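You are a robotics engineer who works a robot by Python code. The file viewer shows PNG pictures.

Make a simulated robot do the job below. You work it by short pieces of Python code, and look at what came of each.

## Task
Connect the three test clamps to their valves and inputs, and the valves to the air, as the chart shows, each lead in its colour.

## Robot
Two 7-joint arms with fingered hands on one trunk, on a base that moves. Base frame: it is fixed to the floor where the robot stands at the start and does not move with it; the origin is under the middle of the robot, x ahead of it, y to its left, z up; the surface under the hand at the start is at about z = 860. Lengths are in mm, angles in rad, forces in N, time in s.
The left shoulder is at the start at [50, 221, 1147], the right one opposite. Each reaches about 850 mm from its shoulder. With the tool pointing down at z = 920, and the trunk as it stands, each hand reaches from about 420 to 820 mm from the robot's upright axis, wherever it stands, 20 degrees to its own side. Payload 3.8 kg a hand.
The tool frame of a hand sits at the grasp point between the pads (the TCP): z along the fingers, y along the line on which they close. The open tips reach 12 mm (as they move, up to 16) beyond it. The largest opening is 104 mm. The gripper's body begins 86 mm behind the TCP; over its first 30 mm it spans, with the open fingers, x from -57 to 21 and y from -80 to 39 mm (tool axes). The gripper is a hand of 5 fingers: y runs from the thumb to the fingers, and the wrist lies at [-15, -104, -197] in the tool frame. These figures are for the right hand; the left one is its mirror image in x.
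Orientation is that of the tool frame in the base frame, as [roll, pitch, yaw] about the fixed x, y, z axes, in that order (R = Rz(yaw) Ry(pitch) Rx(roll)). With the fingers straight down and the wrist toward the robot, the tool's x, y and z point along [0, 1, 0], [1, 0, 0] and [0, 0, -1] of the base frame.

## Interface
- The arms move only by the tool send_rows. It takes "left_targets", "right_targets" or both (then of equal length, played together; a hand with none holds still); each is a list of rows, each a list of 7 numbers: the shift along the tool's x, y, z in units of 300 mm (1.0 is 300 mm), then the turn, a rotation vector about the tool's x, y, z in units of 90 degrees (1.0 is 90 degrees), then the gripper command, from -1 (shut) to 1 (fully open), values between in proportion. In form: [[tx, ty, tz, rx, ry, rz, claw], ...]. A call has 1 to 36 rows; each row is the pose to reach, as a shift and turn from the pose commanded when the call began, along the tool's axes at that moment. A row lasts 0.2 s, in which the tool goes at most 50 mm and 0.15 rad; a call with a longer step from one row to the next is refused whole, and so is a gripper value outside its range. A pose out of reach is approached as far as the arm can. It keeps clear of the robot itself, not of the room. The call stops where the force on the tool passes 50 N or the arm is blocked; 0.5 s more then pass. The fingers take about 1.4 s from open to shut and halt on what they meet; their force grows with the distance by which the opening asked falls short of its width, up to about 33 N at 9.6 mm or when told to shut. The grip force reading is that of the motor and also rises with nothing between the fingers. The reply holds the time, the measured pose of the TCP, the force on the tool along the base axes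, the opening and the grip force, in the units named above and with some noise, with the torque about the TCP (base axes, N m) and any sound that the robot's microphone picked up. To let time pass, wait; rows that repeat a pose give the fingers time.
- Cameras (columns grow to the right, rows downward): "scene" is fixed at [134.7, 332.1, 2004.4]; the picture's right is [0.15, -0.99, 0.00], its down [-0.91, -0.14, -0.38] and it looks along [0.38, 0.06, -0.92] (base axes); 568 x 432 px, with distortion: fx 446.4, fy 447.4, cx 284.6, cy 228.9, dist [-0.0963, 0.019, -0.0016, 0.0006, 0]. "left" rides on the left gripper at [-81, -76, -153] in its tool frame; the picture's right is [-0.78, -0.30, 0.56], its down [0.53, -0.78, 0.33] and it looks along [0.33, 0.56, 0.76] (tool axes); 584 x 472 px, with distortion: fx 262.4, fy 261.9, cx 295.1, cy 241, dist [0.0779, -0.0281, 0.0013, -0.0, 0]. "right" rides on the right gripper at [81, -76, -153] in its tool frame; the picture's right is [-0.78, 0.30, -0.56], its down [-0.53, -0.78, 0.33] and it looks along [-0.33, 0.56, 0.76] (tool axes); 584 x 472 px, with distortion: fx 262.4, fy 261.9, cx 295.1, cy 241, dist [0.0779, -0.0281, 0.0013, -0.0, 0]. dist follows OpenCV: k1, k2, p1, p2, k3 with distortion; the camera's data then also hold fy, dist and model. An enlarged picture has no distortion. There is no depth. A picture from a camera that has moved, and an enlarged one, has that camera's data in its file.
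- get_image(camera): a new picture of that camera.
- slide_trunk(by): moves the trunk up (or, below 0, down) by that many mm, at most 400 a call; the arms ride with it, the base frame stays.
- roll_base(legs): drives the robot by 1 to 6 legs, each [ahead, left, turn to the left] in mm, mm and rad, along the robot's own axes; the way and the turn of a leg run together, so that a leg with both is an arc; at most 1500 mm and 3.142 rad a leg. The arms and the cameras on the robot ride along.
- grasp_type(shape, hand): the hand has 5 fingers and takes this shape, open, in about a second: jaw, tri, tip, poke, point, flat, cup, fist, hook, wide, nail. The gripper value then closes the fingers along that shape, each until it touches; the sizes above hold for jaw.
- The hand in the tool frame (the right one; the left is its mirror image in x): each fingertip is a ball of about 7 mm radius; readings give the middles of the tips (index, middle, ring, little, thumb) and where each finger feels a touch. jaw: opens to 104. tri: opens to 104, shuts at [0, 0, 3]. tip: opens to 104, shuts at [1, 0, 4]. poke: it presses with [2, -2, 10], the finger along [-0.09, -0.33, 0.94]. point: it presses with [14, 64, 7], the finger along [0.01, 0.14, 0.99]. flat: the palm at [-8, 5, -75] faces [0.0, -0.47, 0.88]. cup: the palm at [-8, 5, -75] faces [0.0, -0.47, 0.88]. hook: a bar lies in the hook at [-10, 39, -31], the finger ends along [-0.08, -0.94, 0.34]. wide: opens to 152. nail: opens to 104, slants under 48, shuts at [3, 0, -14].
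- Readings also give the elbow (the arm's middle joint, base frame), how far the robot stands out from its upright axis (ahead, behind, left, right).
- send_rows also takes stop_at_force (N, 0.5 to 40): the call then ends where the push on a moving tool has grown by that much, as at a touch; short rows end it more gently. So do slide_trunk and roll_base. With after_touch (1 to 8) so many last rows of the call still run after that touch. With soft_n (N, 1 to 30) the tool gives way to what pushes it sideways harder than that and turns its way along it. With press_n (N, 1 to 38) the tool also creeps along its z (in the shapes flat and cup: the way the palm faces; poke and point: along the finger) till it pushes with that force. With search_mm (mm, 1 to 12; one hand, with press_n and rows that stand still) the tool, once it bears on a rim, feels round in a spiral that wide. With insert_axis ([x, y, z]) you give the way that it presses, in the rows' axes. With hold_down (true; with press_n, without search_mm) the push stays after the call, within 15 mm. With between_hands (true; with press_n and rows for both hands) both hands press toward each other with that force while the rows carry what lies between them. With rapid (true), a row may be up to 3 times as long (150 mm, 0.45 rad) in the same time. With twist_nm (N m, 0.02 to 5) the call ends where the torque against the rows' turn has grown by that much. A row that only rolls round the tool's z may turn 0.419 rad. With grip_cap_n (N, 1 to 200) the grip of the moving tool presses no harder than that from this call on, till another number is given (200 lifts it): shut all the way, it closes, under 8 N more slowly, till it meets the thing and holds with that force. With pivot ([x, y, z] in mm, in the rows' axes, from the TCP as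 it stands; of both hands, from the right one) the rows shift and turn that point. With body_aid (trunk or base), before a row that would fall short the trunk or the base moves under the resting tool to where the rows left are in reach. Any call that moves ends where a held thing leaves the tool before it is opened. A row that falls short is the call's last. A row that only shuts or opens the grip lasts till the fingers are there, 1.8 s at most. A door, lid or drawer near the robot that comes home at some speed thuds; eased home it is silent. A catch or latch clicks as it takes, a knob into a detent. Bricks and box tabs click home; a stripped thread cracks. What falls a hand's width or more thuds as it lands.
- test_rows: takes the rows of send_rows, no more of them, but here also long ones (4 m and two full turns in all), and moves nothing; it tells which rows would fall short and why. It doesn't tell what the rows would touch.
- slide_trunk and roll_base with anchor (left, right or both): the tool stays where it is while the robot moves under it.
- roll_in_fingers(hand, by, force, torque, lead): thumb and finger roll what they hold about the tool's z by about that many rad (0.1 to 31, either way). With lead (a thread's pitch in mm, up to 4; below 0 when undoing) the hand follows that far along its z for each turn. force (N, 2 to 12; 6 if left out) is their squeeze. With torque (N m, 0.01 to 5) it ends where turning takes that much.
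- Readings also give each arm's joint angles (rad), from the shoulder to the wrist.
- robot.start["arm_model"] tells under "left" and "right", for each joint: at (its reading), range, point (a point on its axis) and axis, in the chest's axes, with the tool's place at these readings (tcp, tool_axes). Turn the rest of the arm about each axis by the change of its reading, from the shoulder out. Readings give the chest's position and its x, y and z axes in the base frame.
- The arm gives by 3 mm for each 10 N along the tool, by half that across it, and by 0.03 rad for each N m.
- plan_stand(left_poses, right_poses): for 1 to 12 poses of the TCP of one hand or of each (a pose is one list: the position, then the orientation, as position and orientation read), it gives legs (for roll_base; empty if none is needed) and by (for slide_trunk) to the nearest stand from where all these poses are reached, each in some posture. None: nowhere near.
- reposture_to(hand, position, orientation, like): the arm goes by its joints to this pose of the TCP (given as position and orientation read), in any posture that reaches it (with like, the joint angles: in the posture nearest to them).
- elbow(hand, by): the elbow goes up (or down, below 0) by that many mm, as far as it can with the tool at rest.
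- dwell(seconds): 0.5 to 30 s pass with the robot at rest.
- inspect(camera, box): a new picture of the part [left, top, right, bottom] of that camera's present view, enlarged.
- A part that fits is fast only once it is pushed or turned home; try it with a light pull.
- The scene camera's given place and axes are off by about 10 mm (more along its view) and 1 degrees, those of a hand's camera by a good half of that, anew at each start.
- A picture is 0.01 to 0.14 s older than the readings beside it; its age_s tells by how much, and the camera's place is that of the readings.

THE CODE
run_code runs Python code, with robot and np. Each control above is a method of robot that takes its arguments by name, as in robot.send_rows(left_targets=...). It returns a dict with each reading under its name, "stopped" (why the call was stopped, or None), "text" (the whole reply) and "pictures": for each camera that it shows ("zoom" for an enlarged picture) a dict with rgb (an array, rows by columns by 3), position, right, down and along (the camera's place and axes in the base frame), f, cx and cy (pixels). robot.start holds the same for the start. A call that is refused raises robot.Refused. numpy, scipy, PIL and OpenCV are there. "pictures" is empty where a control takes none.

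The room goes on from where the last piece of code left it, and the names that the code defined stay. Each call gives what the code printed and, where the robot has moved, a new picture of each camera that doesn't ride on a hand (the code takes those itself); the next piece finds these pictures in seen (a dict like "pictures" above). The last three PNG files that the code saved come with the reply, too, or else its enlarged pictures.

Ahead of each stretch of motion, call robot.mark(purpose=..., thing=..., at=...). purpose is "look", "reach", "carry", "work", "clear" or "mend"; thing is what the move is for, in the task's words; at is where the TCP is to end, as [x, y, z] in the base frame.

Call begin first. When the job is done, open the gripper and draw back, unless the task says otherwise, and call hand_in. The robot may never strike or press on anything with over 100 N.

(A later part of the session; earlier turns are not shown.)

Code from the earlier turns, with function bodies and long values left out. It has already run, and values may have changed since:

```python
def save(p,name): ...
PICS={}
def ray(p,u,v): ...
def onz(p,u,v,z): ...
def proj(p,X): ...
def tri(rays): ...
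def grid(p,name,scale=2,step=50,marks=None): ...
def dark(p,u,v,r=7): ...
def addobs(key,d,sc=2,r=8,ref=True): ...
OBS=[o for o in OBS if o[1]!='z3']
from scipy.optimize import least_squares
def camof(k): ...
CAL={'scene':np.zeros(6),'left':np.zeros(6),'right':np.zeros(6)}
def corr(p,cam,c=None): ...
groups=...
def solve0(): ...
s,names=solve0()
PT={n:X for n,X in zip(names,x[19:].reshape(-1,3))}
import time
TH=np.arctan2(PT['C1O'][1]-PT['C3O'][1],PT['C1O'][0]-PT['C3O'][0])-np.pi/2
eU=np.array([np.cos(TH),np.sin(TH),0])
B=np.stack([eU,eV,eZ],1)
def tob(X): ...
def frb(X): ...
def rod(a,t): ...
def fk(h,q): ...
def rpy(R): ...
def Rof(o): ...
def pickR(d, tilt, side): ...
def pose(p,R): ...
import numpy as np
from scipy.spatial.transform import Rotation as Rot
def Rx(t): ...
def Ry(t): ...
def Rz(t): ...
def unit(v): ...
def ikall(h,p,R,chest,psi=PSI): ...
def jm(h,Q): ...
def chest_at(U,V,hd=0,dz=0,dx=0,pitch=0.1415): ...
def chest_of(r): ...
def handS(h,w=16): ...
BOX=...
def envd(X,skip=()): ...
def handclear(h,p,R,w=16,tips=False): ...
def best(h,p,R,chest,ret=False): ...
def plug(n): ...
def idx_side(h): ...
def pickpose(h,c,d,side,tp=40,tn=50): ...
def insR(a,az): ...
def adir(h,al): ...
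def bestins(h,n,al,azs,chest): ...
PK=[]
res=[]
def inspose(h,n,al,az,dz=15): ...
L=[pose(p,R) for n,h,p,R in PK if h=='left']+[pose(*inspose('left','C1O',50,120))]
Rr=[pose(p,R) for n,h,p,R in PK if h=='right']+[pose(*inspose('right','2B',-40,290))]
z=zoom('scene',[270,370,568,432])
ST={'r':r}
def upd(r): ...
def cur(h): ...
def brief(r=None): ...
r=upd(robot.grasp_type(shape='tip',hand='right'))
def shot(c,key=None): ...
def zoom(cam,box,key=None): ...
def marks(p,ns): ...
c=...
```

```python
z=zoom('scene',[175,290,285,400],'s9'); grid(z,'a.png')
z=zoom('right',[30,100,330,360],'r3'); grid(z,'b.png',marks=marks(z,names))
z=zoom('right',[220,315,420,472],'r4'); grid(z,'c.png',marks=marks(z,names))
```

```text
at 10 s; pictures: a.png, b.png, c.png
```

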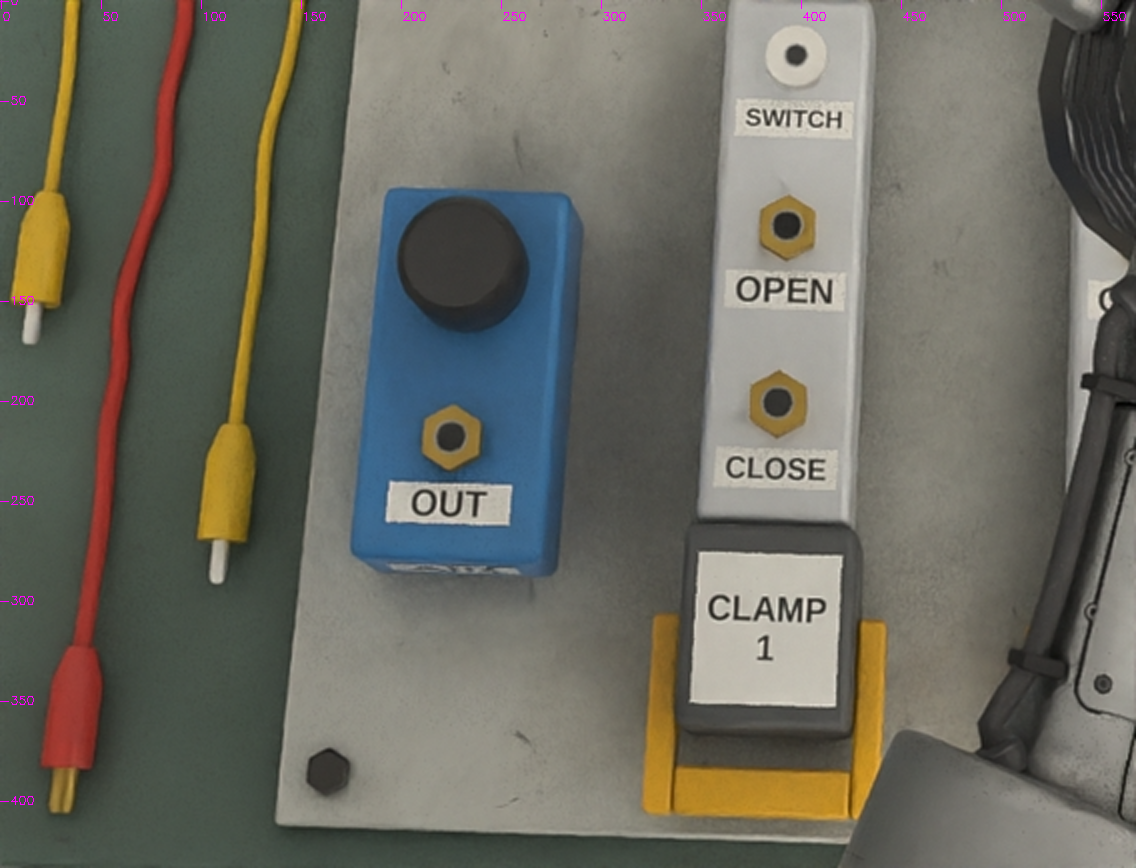

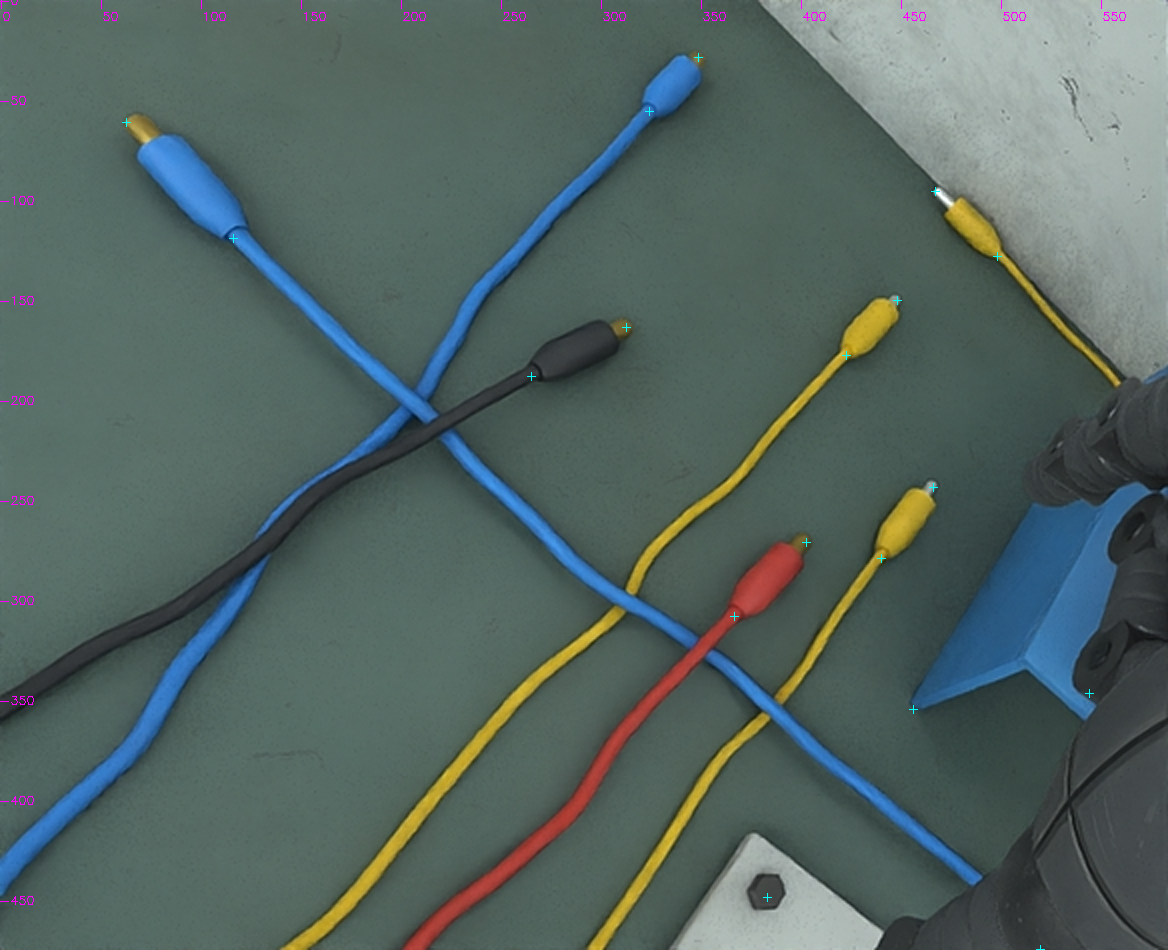

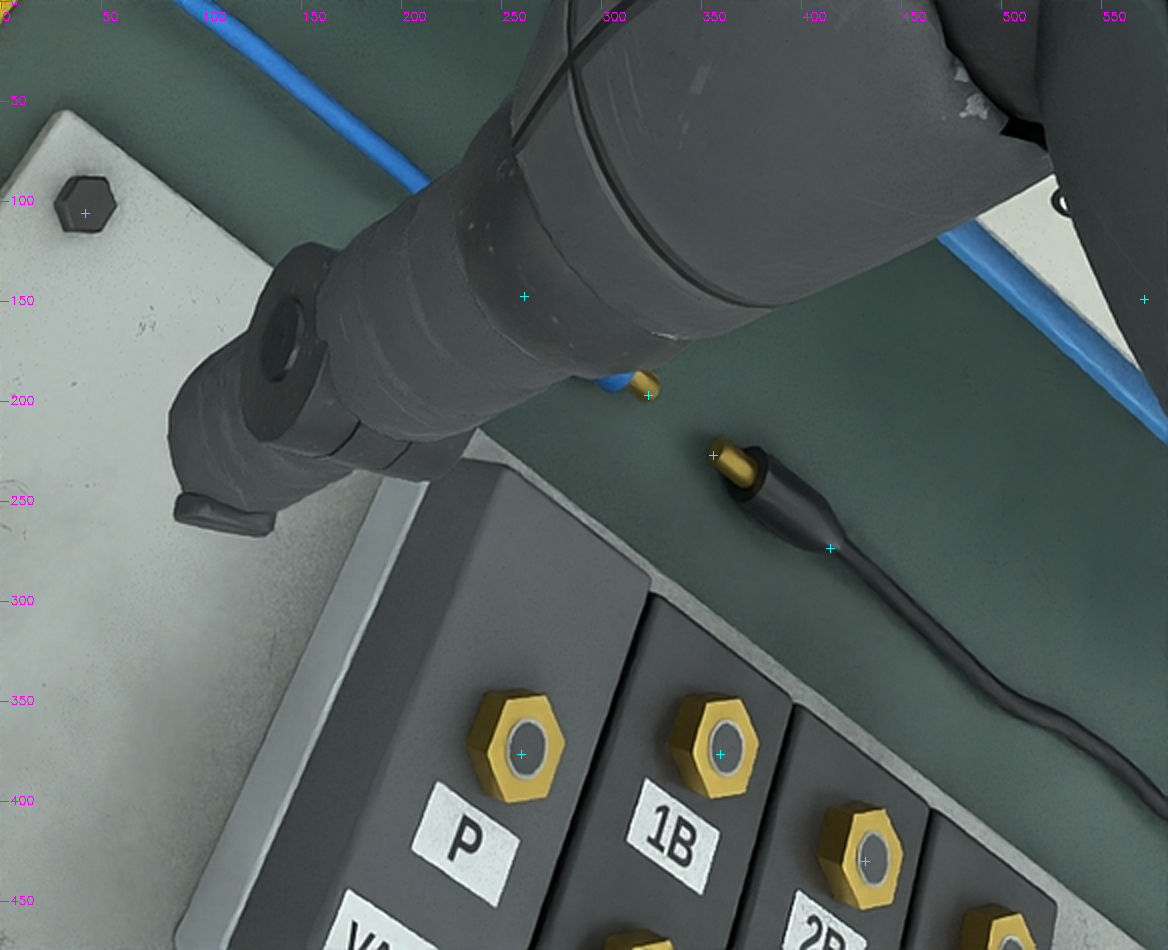

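```python
addobs('s9',{'AIR':(451,437),'C1S':(796,54),'C1O':(787,225),'C1C':(778,402),'bolt_nl':(327,771)},r=9,ref=False)
addobs('r3',{'BHl_t':(130,118),'BHl_j':(235,233),'BVf_j':(651,108),'KLf_t':(629,326),'KLf_j':(533,373),'Y1f_t':(897,298),'Y1f_j':(847,353),'Y2f_t':(935,483),'Y2f_j':(882,554),'Rf_t':(805,538),'Rf_j':(735,613),'Y3l_t':(936,189),'Y3l_j':(1000,254),'foot_fl':(915,706)},ref=False)
addobs('r4',{'P':(526,748),'1B':(727,747),'2B':(872,859),'bolt_fl':(88,203),'KHl_t':(716,446),'KHl_j':(838,541),'BHr_t':(654,393)},ref=False)
groups['zb'].append('bolt_nl')
lib2=r'''
from scipy.interpolate import CubicSpline, PchipInterpolator
from scipy.spatial.transform import RotationSpline, Slerp
from scipy.sparse import lil_matrix
def station(k): return (camof(k),)+tuple(np.round(np.array(PICS[k]['position'])/6).astype(int)) if camof(k)!='scene' else None
def stations(keys):
    S=[];m={}
    for k in keys:
        if camof(k)=='scene': m[k]=None; continue
        for i,(c,p,a) in enumerate(S):
            if c==camof(k) and np.linalg.norm(p-PICS[k]['position'])<3 and a@PICS[k]['along']>0.9995: m[k]=i;break
        else: S.append((camof(k),np.array(PICS[k]['position']),np.array(PICS[k]['along']))); m[k]=len(S)-1
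    return m,len(S)
GRID={}
for i in range(3):
    for j,s_ in enumerate('COS'): GRID['C%d%s'%(i+1,s_)]=('c',j,i)
    for j,s_ in enumerate('AB'): GRID['%d%s'%(i+1,s_)]=('v',j,i)
    GRID['IN%d'%(i+1)]=('i',0,i)
GRID['P']=('v',0.5,-1)
FIX=[]  # (name, xyz, sigma3)
def solve(verbose=True):
    global names,ZT
    names=sorted(set(o[0] for o in OBS)); idx={n:i for i,n in enumerate(names)}
    X0=[]
    for n in names:
        if n in PT: X0.append(PT[n]); continue
        m,k,u,v=[o for o in OBS if o[0]==n][0]; X0.append(onz(PICS[k],u,v,870))
    keys=sorted(set(o[1] for o in OBS)); sm,ns=stations(keys)
    g0=[TH, 325.8,54.7,374.2,-114.6, 519.8,45.7,334.7,-50.2, 542.5,0,152.2,-42]
    x0=np.concatenate([CAL['scene'],CAL['left'],CAL['right'],[860.5],g0,np.zeros(6*ns),np.ravel(X0)]); o1=32; o2=o1+6*ns
    OO={k:[o for o in OBS if o[1]==k] for k in keys}
    II={k:[idx[o[0]] for o in OO[k]] for k in keys}; UV={k:np.array([o[2:4] for o in OO[k]]) for k in keys}
    SS={k:np.array([2.0 if (o[0][-2:] in('_t','_j') or o[0][:4]=='foot') else 0.7 for o in OO[k]])[:,None] for k in keys}
    pl=[idx[n] for n in names if n[-2:] in('_t','_j')]; ft=[idx[n] for n in names if n[:4]=='foot']
    def res(x):
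        c={'scene':x[0:6],'left':x[6:12],'right':x[12:18]}; zt=x[18]; g=x[19:32]; D=x[o1:o2].reshape(-1,6); X=x[o2:].reshape(-1,3); r=[]
        for k in keys:
            q=corr(PICS[k],camof(k),c[camof(k)]+(D[sm[k]] if sm[k] is not None else 0))
            r.append(((proj(q,X[II[k]])-UV[k])/SS[k]).ravel())
        r+=[c['scene']/[7,7,12,.012,.012,.012],c['left']/[4,4,6,.008,.008,.008],c['right']/[4,4,6,.008,.008,.008],(D/[.7,.7,.7,.002,.002,.002]).ravel(),[(zt-860)/5],(X[pl,2]-zt-8)/1.0,(X[ft,2]-zt)/1.5]
        for gg in groups.values():
            z=X[[idx[n] for n in gg],2]; r.append((z-z.mean())/0.15)
        Xb=X@Rz(g[0])
        for n,(t,j,i) in GRID.items():
            a=g[1:5] if t=='c' else g[5:9] if t=='v' else g[9:13]
            r.append([(Xb[idx[n],0]-a[0]-a[1]*j)/0.2,(Xb[idx[n],1]-a[2]-a[3]*i)/0.2])
        r.append([g[10],X[idx['chart_tl'],2]-X[idx['chart_tr'],2],X[idx['chart_bl'],2]-X[idx['chart_br'],2],(X[idx['AIR'],2]-925)/15])
        for n,xyz,sg in FIX: r.append((X[idx[n]]-xyz)/sg)
        return np.concatenate([np.ravel(a) for a in r])
    s=least_squares(res,x0,loss='soft_l1',x_scale='jac',max_nfev=15); x=s.x
    for i,c in enumerate(['scene','left','right']): CAL[c]=x[6*i:6*i+6].copy()
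    for n,X in zip(names,x[o2:].reshape(-1,3)): PT[n]=X
    ZT=x[18]
    if verbose:
        print('cost',round(s.cost,1),len(s.fun),'table',round(ZT,1),'grid',round(x[19],4),x[20:32])
        for c in CAL: print(c,CAL[c][:3],np.degrees(CAL[c][3:]).round(2).tolist())
    return s
def curve(way,n=200):
    """way: list of (p,R). dense smooth path"""
    P=np.array([w[0] for w in way]); Rs=Rot.from_matrix(np.array([w[1] for w in way]))
    seg=np.maximum(np.linalg.norm(np.diff(P,axis=0),axis=1)/50,(Rs[:-1].inv()*Rs[1:]).magnitude()/0.15)+1e-3
    t=np.r_[0,np.cumsum(seg)]; tt=np.linspace(0,t[-1],n)
    if len(way)==2: return P[0]+(P[1]-P[0])*(tt/t[-1])[:,None],Slerp(t,Rs)(tt)
    Pb=PchipInterpolator(t,P@B)(tt)@B.T
    q=Rs.as_quat()
    for i in range(1,len(q)):
        if q[i]@q[i-1]<0: q[i]*=-1
    return Pb,Rot.from_quat(PchipInterpolator(t,q)(tt))
def arclen(P,Rs,v,w):
    return np.r_[0,np.cumsum(np.maximum(np.linalg.norm(np.diff(P,axis=0),axis=1)/v,(Rs[:-1].inv()*Rs[1:]).magnitude()/w)+1e-9)]
def profile(N):
    k=np.arange(N)+0.5; v=np.minimum(1,np.minimum(k/2.0,(N-k)/2.5)); return np.cumsum(v)/v.sum(), v.sum()
def plan(ways,grips=None,v=44,w=0.135,N=None,nmin=3):
    """ways: {hand:[(p,R),...]} without the start. returns {hand:(P,Rs,claw)}"""
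    C={h:curve([cur(h)]+list(ways[h]),400) for h in ways}; S={h:arclen(*C[h],v,w) for h in ways}
    need=max(s[-1] for s in S.values())
    if N is None:
        N=nmin
        while profile(N)[1]<need: N+=1
    f=profile(N)[0]; out={}
    for h in ways:
        u=np.interp(f*S[h][-1],S[h],np.arange(400)); P,Rs=C[h]
        PP=np.stack([np.interp(u,np.arange(400),P[:,i]) for i in range(3)],1); RR=Slerp(np.arange(400),Rs)(u)
        g1=(grips or {}).get(h,CL[h]); g=CL[h]+(g1-CL[h])*np.minimum(1,(np.arange(N)+1)/max(1,0.7*N))
        out[h]=(PP,RR,g)
    return out
def torows(h,P,Rs,g,base=None):
    p0,R0=base or cur(h)
    return np.c_[(P-p0)@R0/300,(Rot.from_matrix(R0).inv()*Rs).as_rotvec()/(np.pi/2),g].tolist()
def claw(w): return float(np.clip(w/52-1,-1,1))
CL={'left':1.0,'right':1.0}
def armS(h,q,chest):
    p,R,P,A=fk(h,q); cp,cR=chest; P=P@cR.T+cp
    return np.array([np.r_[P[3]*(1-t)+P[5]*t,r] for t,r in ((0,55),(.2,45),(.4,42),(.6,38),(.8,40))]+[np.r_[P[1]*(1-t)+P[3]*t,50] for t in (.4,.7)])
def track(h,P,Rs,q0=None,chest=None):
    """best continuous joint path by DP. returns joint path, min score"""
    chest=chest or chest_of(ST['r']); q0=np.array(ST['r'][h+'_joint angles']) if q0 is None else q0
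    Qp=q0[None]; cost=np.zeros(1); hist=[]
    for i in range(len(P)):
        Q,E,ps,W=ikall(h,P[i],Rs[i].as_matrix(),chest,np.radians(np.arange(-180,180,3.)))
        if len(Q)==0: return None,('noik',i)
        cp,cR=chest; sc=jm(h,Q)
        for t in (0,0.5):
            X=E*(1-t)+W*t; sc=np.minimum(sc,(envd(X)[0].min(1)-55)/100); Xc=(X-cp)@cR; q=np.stack([Xc[:,0]-130,abs(Xc[:,1])-150],1)
            sc=np.minimum(sc,(np.linalg.norm(np.maximum(q,0),axis=1)+np.minimum(q.max(1),0)-55)/100)
        d=Q[:,None]-Qp[None]; c=cost[None]+(d**2).sum(2)+1e3*(np.abs(d).max(2)>0.6)
        j=c.argmin(1); cost=c.min(1)+0.6*np.maximum(0,0.45-sc)**2+5*(sc<0); hist.append((Q,j,sc,ps)); Qp=Q
    k=cost.argmin(); tot=cost[k]; out=[];scs=[];pss=[]
    for Q,j,sc,ps in hist[::-1]: out.append(Q[k]); scs.append(sc[k]); pss.append(ps[k]); k=j[k]
    return np.array(out[::-1]),(round(float(tot),2),round(float(min(scs)),2),round(float(np.degrees(pss[0]))))
def hs(h,p,R,w=16): S=handS(h,w); return np.c_[S[:,:3]@R.T+p,S[:,3]]
def sdist(A,Bq): return float((np.linalg.norm(A[:,None,:3]-Bq[None,:,:3],axis=2)-A[:,None,3]-Bq[None,:,3]).min())
def check(pl,test=True):
    N=len(next(iter(pl.values()))[0]); ch=chest_of(ST['r']); SS={}
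    for h in ('left','right'):
        if h in pl:
            P,Rs,g=pl[h]; W=np.maximum(16,(g+1)*52)
            cl=[handclear(h,P[i],Rs[i].as_matrix(),W[i]) for i in range(N)]; i=int(np.argmin([c[0] for c in cl]))
            Q,info=track(h,P,Rs); print(h,'N',N,'clear',i,cl[i],'track',info,None if Q is None else Q[-1].round(2).tolist())
            SS[h]=[np.r_[hs(h,P[i],Rs[i].as_matrix(),W[i]),armS(h,Q[i],ch)] if Q is not None else hs(h,P[i],Rs[i].as_matrix(),W[i]) for i in range(N)]
        else: SS[h]=[np.r_[hs(h,*cur(h),ST['r'][h+'_width']),armS(h,np.array(ST['r'][h+'_joint angles']),ch)]]*N
    d=[sdist(a,b) for a,b in zip(SS['left'],SS['right'])]; print('arm-arm',int(np.argmin(d)),round(min(d)))
    if test and N<=36:
        print(robot.test_rows(**{h+'_targets':torows(h,*pl[h]) for h in pl})['text'])
def go(pl,hold=0,**kw):
    N=len(next(iter(pl.values()))[0]); base={h:cur(h) for h in pl}
    if hold: pl={h:(np.r_[P,[P[-1]]*hold],Rot.concatenate([Rs]+[Rs[-1:]]*hold),np.r_[g,[g[-1]]*hold]) for h,(P,Rs,g) in pl.items()}; N+=hold
    for s in range(0,N,36):
        sl=slice(s,min(N,s+36))
        r=upd(robot.send_rows(**{h+'_targets':torows(h,pl[h][0][sl],pl[h][1][sl],pl[h][2][sl],base[h]) for h in pl},**kw))
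        for h in pl: CL[h]=float(pl[h][2][sl][-1]); base[h]=(pl[h][0][sl][-1],pl[h][1][sl][-1].as_matrix())
        if r['stopped']: print(r['text']); break
    for h in pl:
        p,R=cur(h); print(h,'err',pl[h][0][-1]-p,round(float(Rot.from_matrix(R.T@pl[h][1][-1].as_matrix()).magnitude()),3))
    brief(); return r
def grasp_pose(n,h,side,s=27,dz=1.0,tp=40,tn=50):
    c,d=plug(n); c=c+d*(np.linalg.norm(PT[n+'_t']-PT[n+'_j'])/2-s); c[2]=ZT+8+dz
    return pickpose(h,c,d,side,tp,tn)
'''
open('lib2.py','w').write(lib2); exec(lib2)
t0=time.time(); solve(); print(time.time()-t0)
for n in ['AIR','C1O','2B','IN2','C2S','KLn_t','KLn_j','KLf_t','KLf_j','Y3l_t']: print(n,tob(PT[n]))
sc=corr(PICS['s9'],'scene'); print('knob',[tob(onz(sc,228,129,z)) for z in (930,950)], [tob(onz(sc,u/2,v/2,915)) for u,v in ((386,188),(574,194),(351,555),(546,561))])
pL,RL,_=grasp_pose('KLn','left',1); pR,RR,_=grasp_pose('KLf','right',1,tn=52)
pl=plan({'left':[(pL+[0,0,45],RL)],'right':[(pR+[0,0,45],RR)]},{'left':claw(36),'right':claw(36)}); check(pl)
```

```text
cost 31.9 494 table 860.5 grid 0.1214 [ 325.8   54.7  374.2 -114.6  519.8   45.7  334.7  -50.2  542.6    0.   152.2  -41.9]
scene [ 4.   0.1 -1. ] [0.01, 0.44, 0.04]
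left [0.6 1.8 5.5] [0.03, -0.2, -0.16]
right [ 1.  -0.8 -3.2] [-0.03, -0.04, 0.25]
2.4928665161132812
AIR [312.  476.7 920.6]
C1O [380.6 374.2 922.6]
2B [565.4 284.6 926.4]
IN2 [542.5 110.3 922.1]
C2S [435.  259.6 924.4]
KLn_t [224.7 729.3 868.5]
KLn_j [274.1 727.7 868.5]
KLf_t [735.  697.5 868.5]
KLf_j [688.9 706.5 868.5]
Y3l_t [938.3 648.6 868.5]
knob [array([365.4, 476.4, 930. ]), array([361.9, 473.3, 950. ])] [array([389.6, 503. , 915. ]), array([389.6, 442.9, 915. ]), array([276.7, 502.8, 915. ]), array([276.7, 442.8, 915. ])]
left N 17 clear 16 (58.2, 'table', [45.0, 18.0, -52.0]) track (0.88, 0.16, 66) [0.89, 0.9, -0.86, 1.93, 2.06, -1.77, -0.55]
right N 17 clear 16 (60.1, 'table', [2.0, 36.27272727272727, -24.0]) track (0.2, 0.43, 90) [1.53, 0.21, -1.59, 1.15, 0.57, -0.66, -0.08]
arm-arm 16 142
every row is in reach
left fingertips at the last pose, as now bent (base frame): [[167.0, 696.0, 915.0], [199.0, 761.0, 947.0], [216.0, 766.0, 943.0], [229.0, 769.0, 941.0], [156.0, 814.0, 915.0]]
right fingertips at the last pose, as now bent (base frame): [[622.0, 840.0, 915.0], [584.0, 781.0, 952.0], [587.0, 777.0, 970.0], [589.0, 775.0, 982.0], [613.0, 723.0, 915.0]]
at 12 s; pictures: scene
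```

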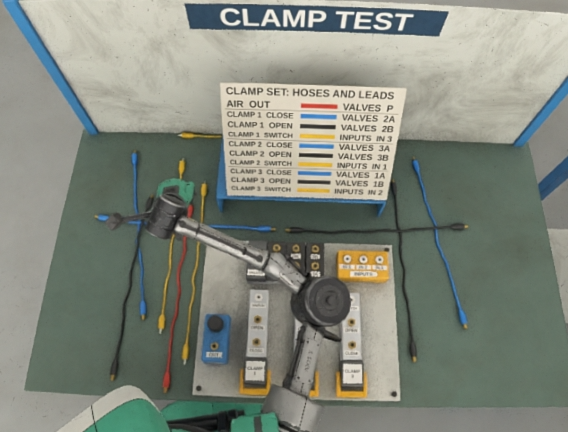

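```python
BOX[:]=[b for b in BOX if b[0]!='air']+[('air',276,391,442,504,860,916),('knob',341,385,451,495,860,950)]
robot.mark(purpose='reach',thing='black lead',at=pL.round().tolist())
r=go(pl)
def look(h,X,half=45,key=None,name=None,mk=()):
    p=shot(h); u,v=proj(corr(p,h),X)[0]; W_,H_=p['rgb'].shape[1],p['rgb'].shape[0]; hv=half*H_/W_
    u=np.clip(u,half,W_-half); v=np.clip(v,hv,H_-hv)
    z=zoom(h,[u-half,v-hv,u+half,v+hv],key)
    if name: grid(z,name,marks=marks(z,mk) if len(mk) else None)
    return z
def tipsW(h): p,R=cur(h); return np.array(ST['r'][h+'_fingertips'])@R.T+p
for h,n in (('left','KLn'),('right','KLf')):
    look(h,(plug(n)[0]+cur(h)[0])/2,85,'h1_'+h,h+'.png',[n+'_t',n+'_j']+list(tipsW(h)[[0,4]]))
    print(r[h+'_fingertips'])
```

```text
left err [ 1.4 -0.6  1.2] 0.006
right err [-0.8  0.8  1.8] 0.006
t 16.1 stopped None base [-64.0, 527.4, 0.317] chest [-53.3, 531.0, 1152.0]
  left bench [252.3 729.1 915.6] F [-0.3, 0.2, -0.5] w 34.0 g 0.0 q [0.81, 0.84, -0.75, 1.93, 2.0, -1.83, -0.52]
  right bench [706.8 702.3 914.6] F [-0.2, -0.4, -0.5] w 36.8 g 0.0 q [1.6, 0.21, -1.7, 1.15, 0.59, -0.62, 0.01]
[[0.0, 25.1, 3.9], [9.2, -4.4, -47.0], [25.3, -7.0, -55.3], [36.5, -7.6, -61.8], [0.2, -25.4, 3.5]]
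[[-0.1, 23.5, 3.6], [-7.7, -3.9, -47.0], [-24.8, -7.2, -56.1], [-37.3, -8.5, -61.6], [0.4, -25.2, 3.0]]
at 16 s; pictures: scene, left.png, right.png
```

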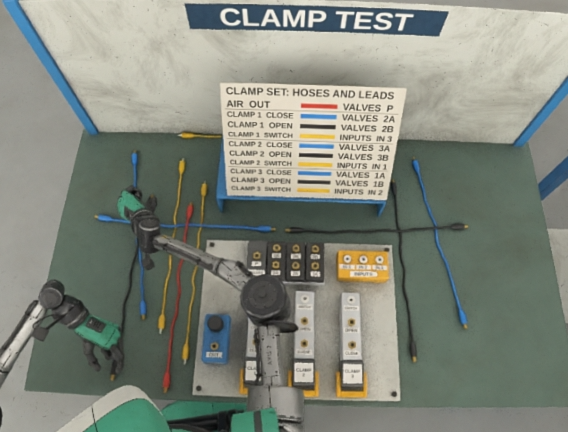

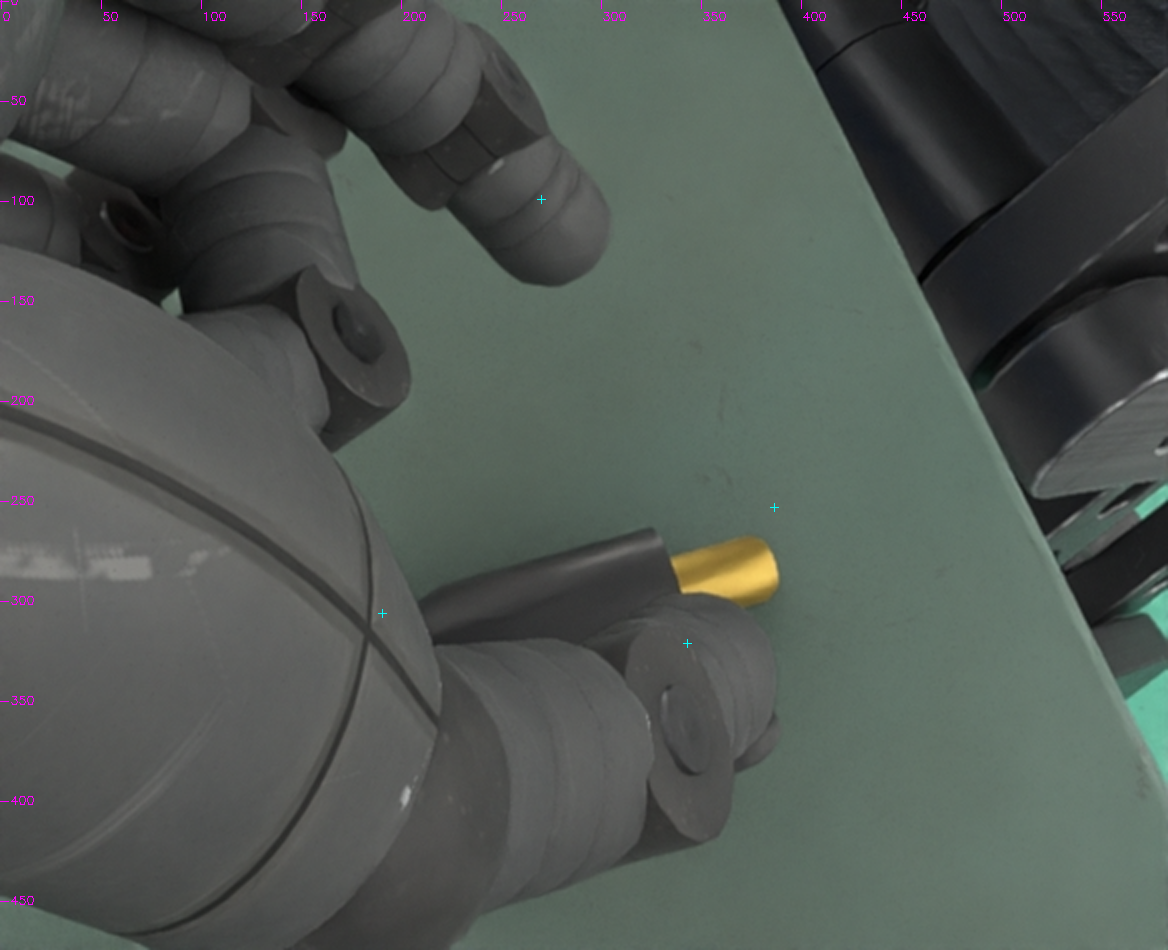

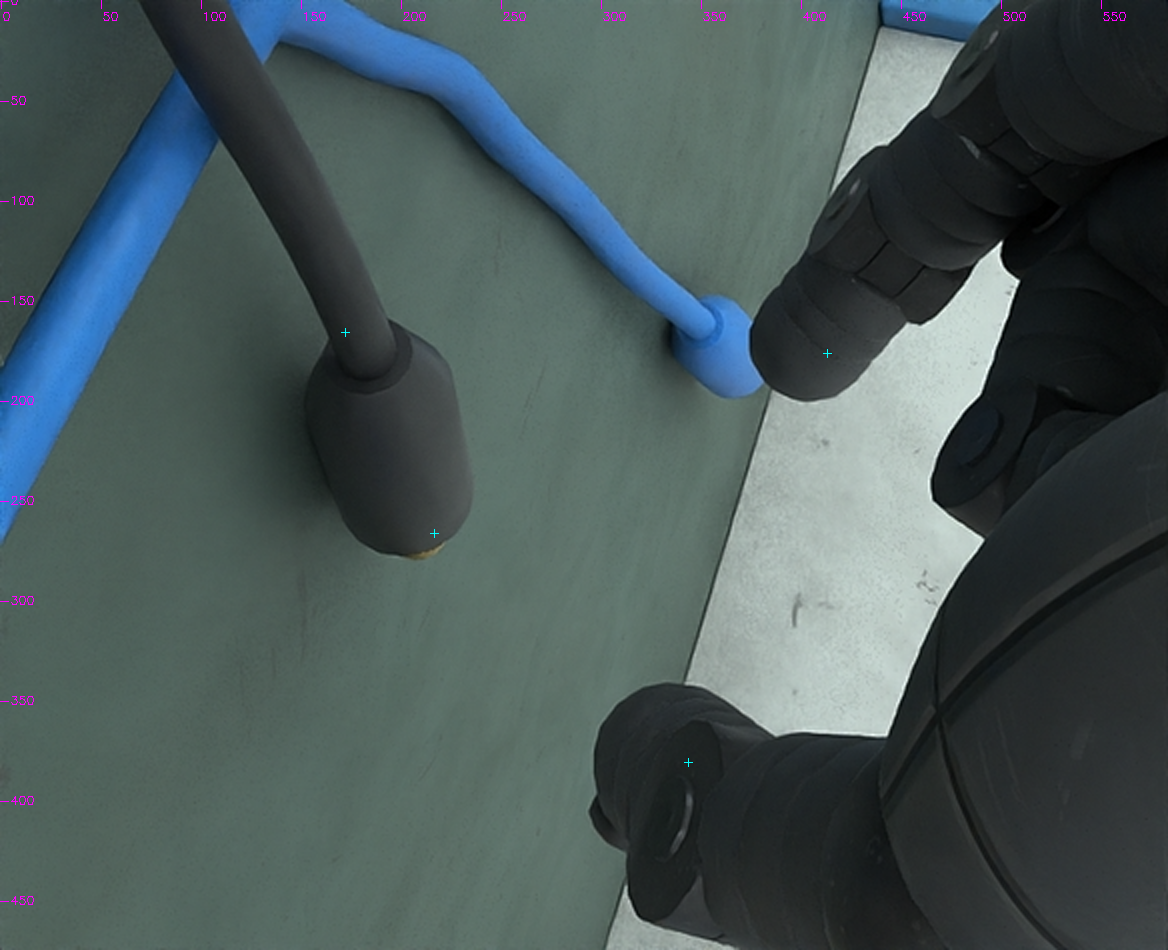

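```python
for h in ('left','right'):
    rr=robot.get_image(camera=h); p=rr['pictures'][h]; p['cam']=h; PICS['h1f_'+h]=p
    print(rr['text'][:600]); print(p['position'],PICS['h1_'+h]['position'],p['along'].tolist(),PICS['h1_'+h]['along'].tolist(),p['age_s'])
    grid(p,h+'.png',marks=marks(p,names+list(tipsW(h))))
z=zoom('scene',[20,270,180,400],'s10'); grid(z,'c.png',marks=marks(z,['KLn_t','KLn_j','Rn_t']+list(tipsW('left'))))
```

```text
taken
[ 191.   833.  1085.3] [ 191.   833.  1085.3] [-0.1838, -0.5695, -0.8012] [-0.1838, -0.5695, -0.8012] 0.023
taken
[439.7 718.4 943.8] [439.7 718.4 943.8] [0.8422, 0.4986, -0.2056] [0.8422, 0.4986, -0.2056] 0.039
at 16 s; pictures: left.png, right.png, c.png
```

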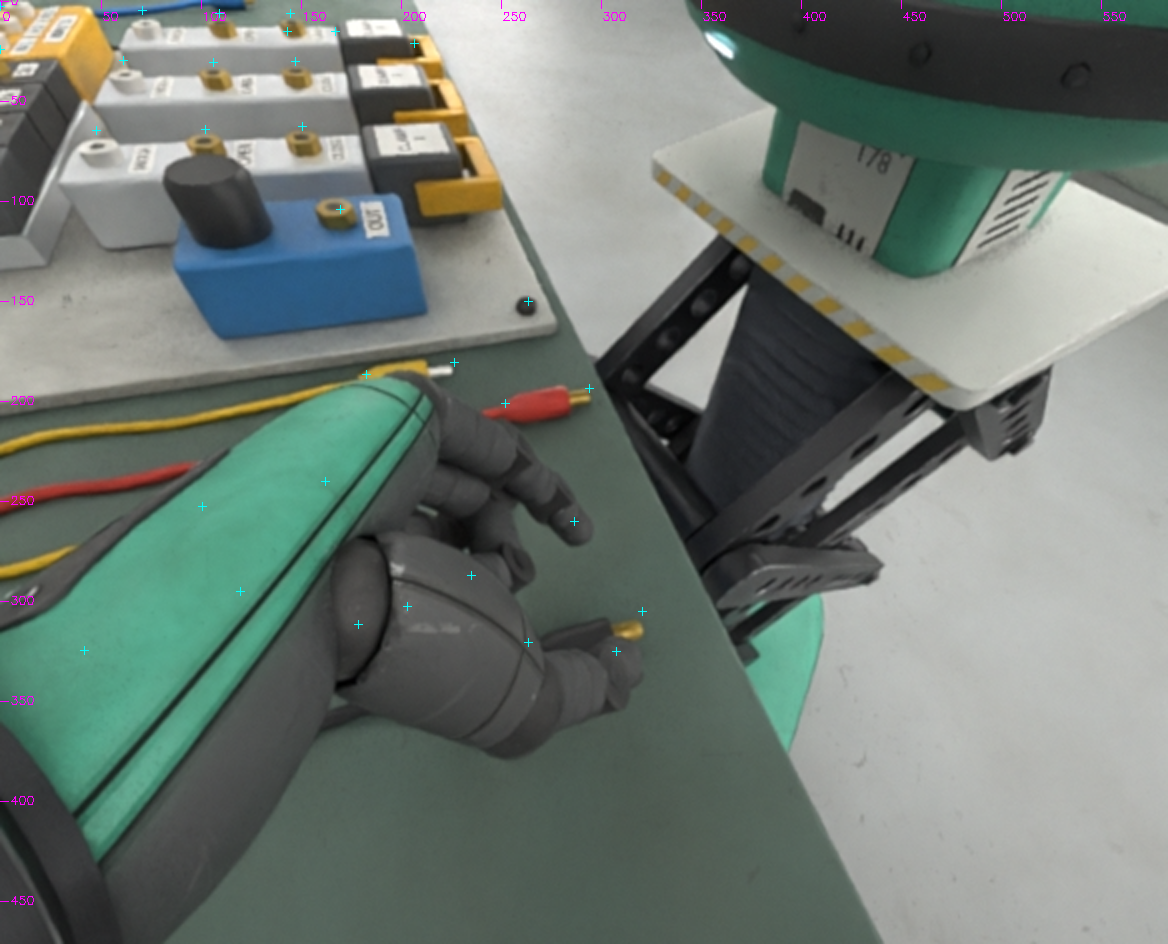

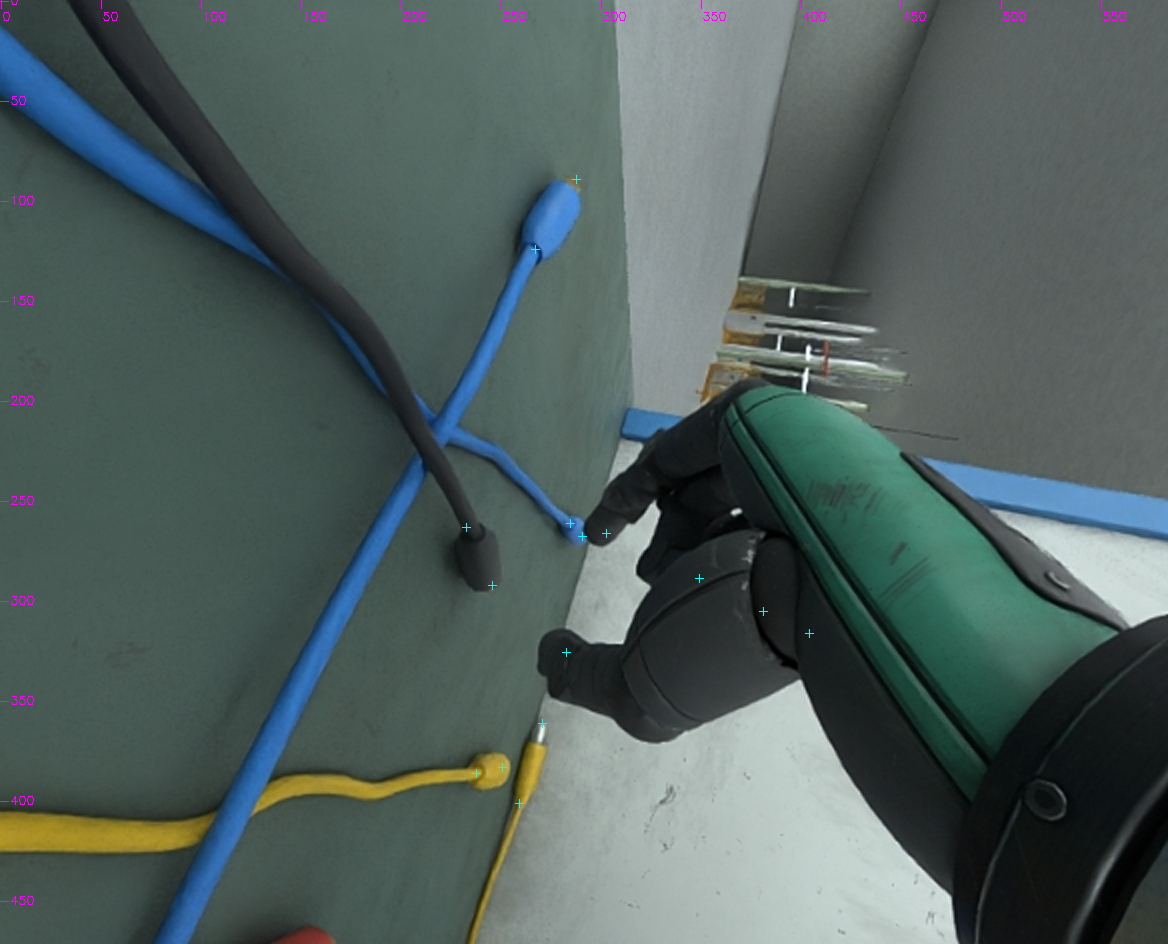

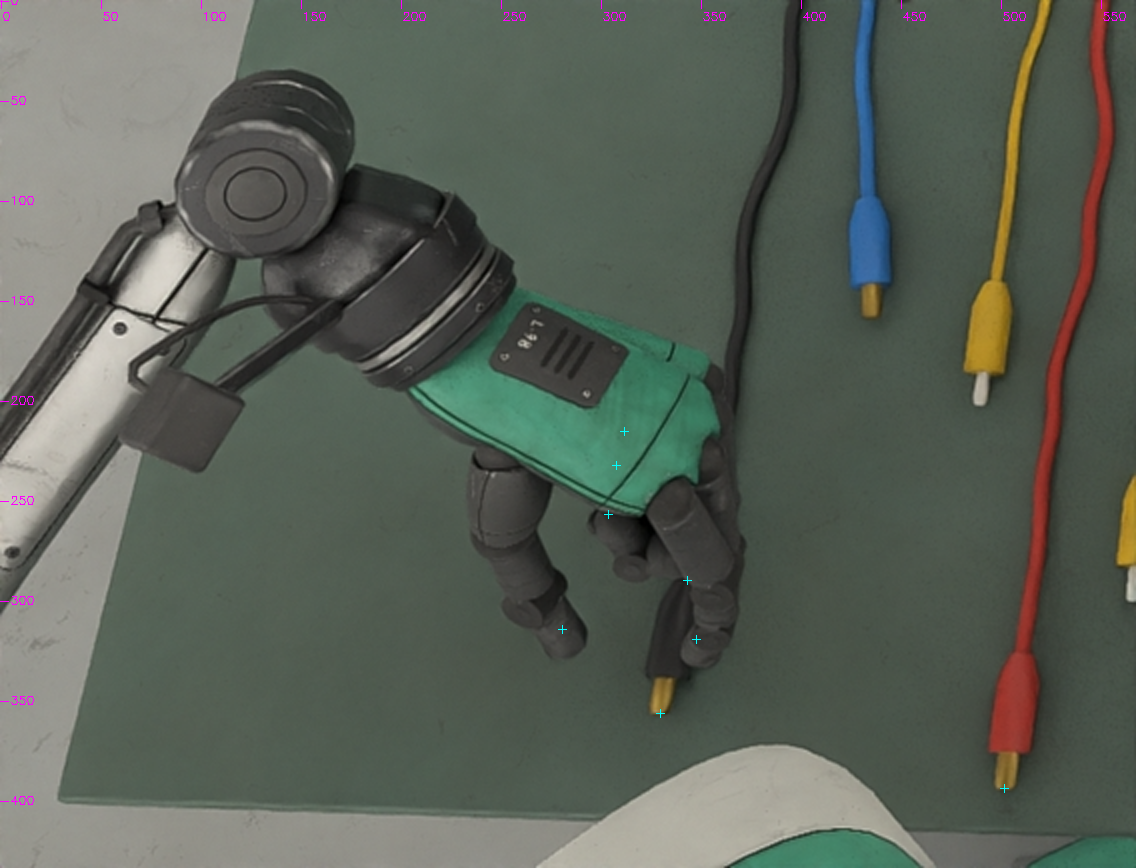

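```python
z=zoom('left',[20,0,210,130],'l5'); grid(z,'a.png')
z=zoom('left',[160,100,330,240],'l6'); grid(z,'b.png')
z=zoom('right',[205,75,325,175],'r5'); grid(z,'c.png')
```

```text
at 16 s; pictures: a.png, b.png, c.png
```

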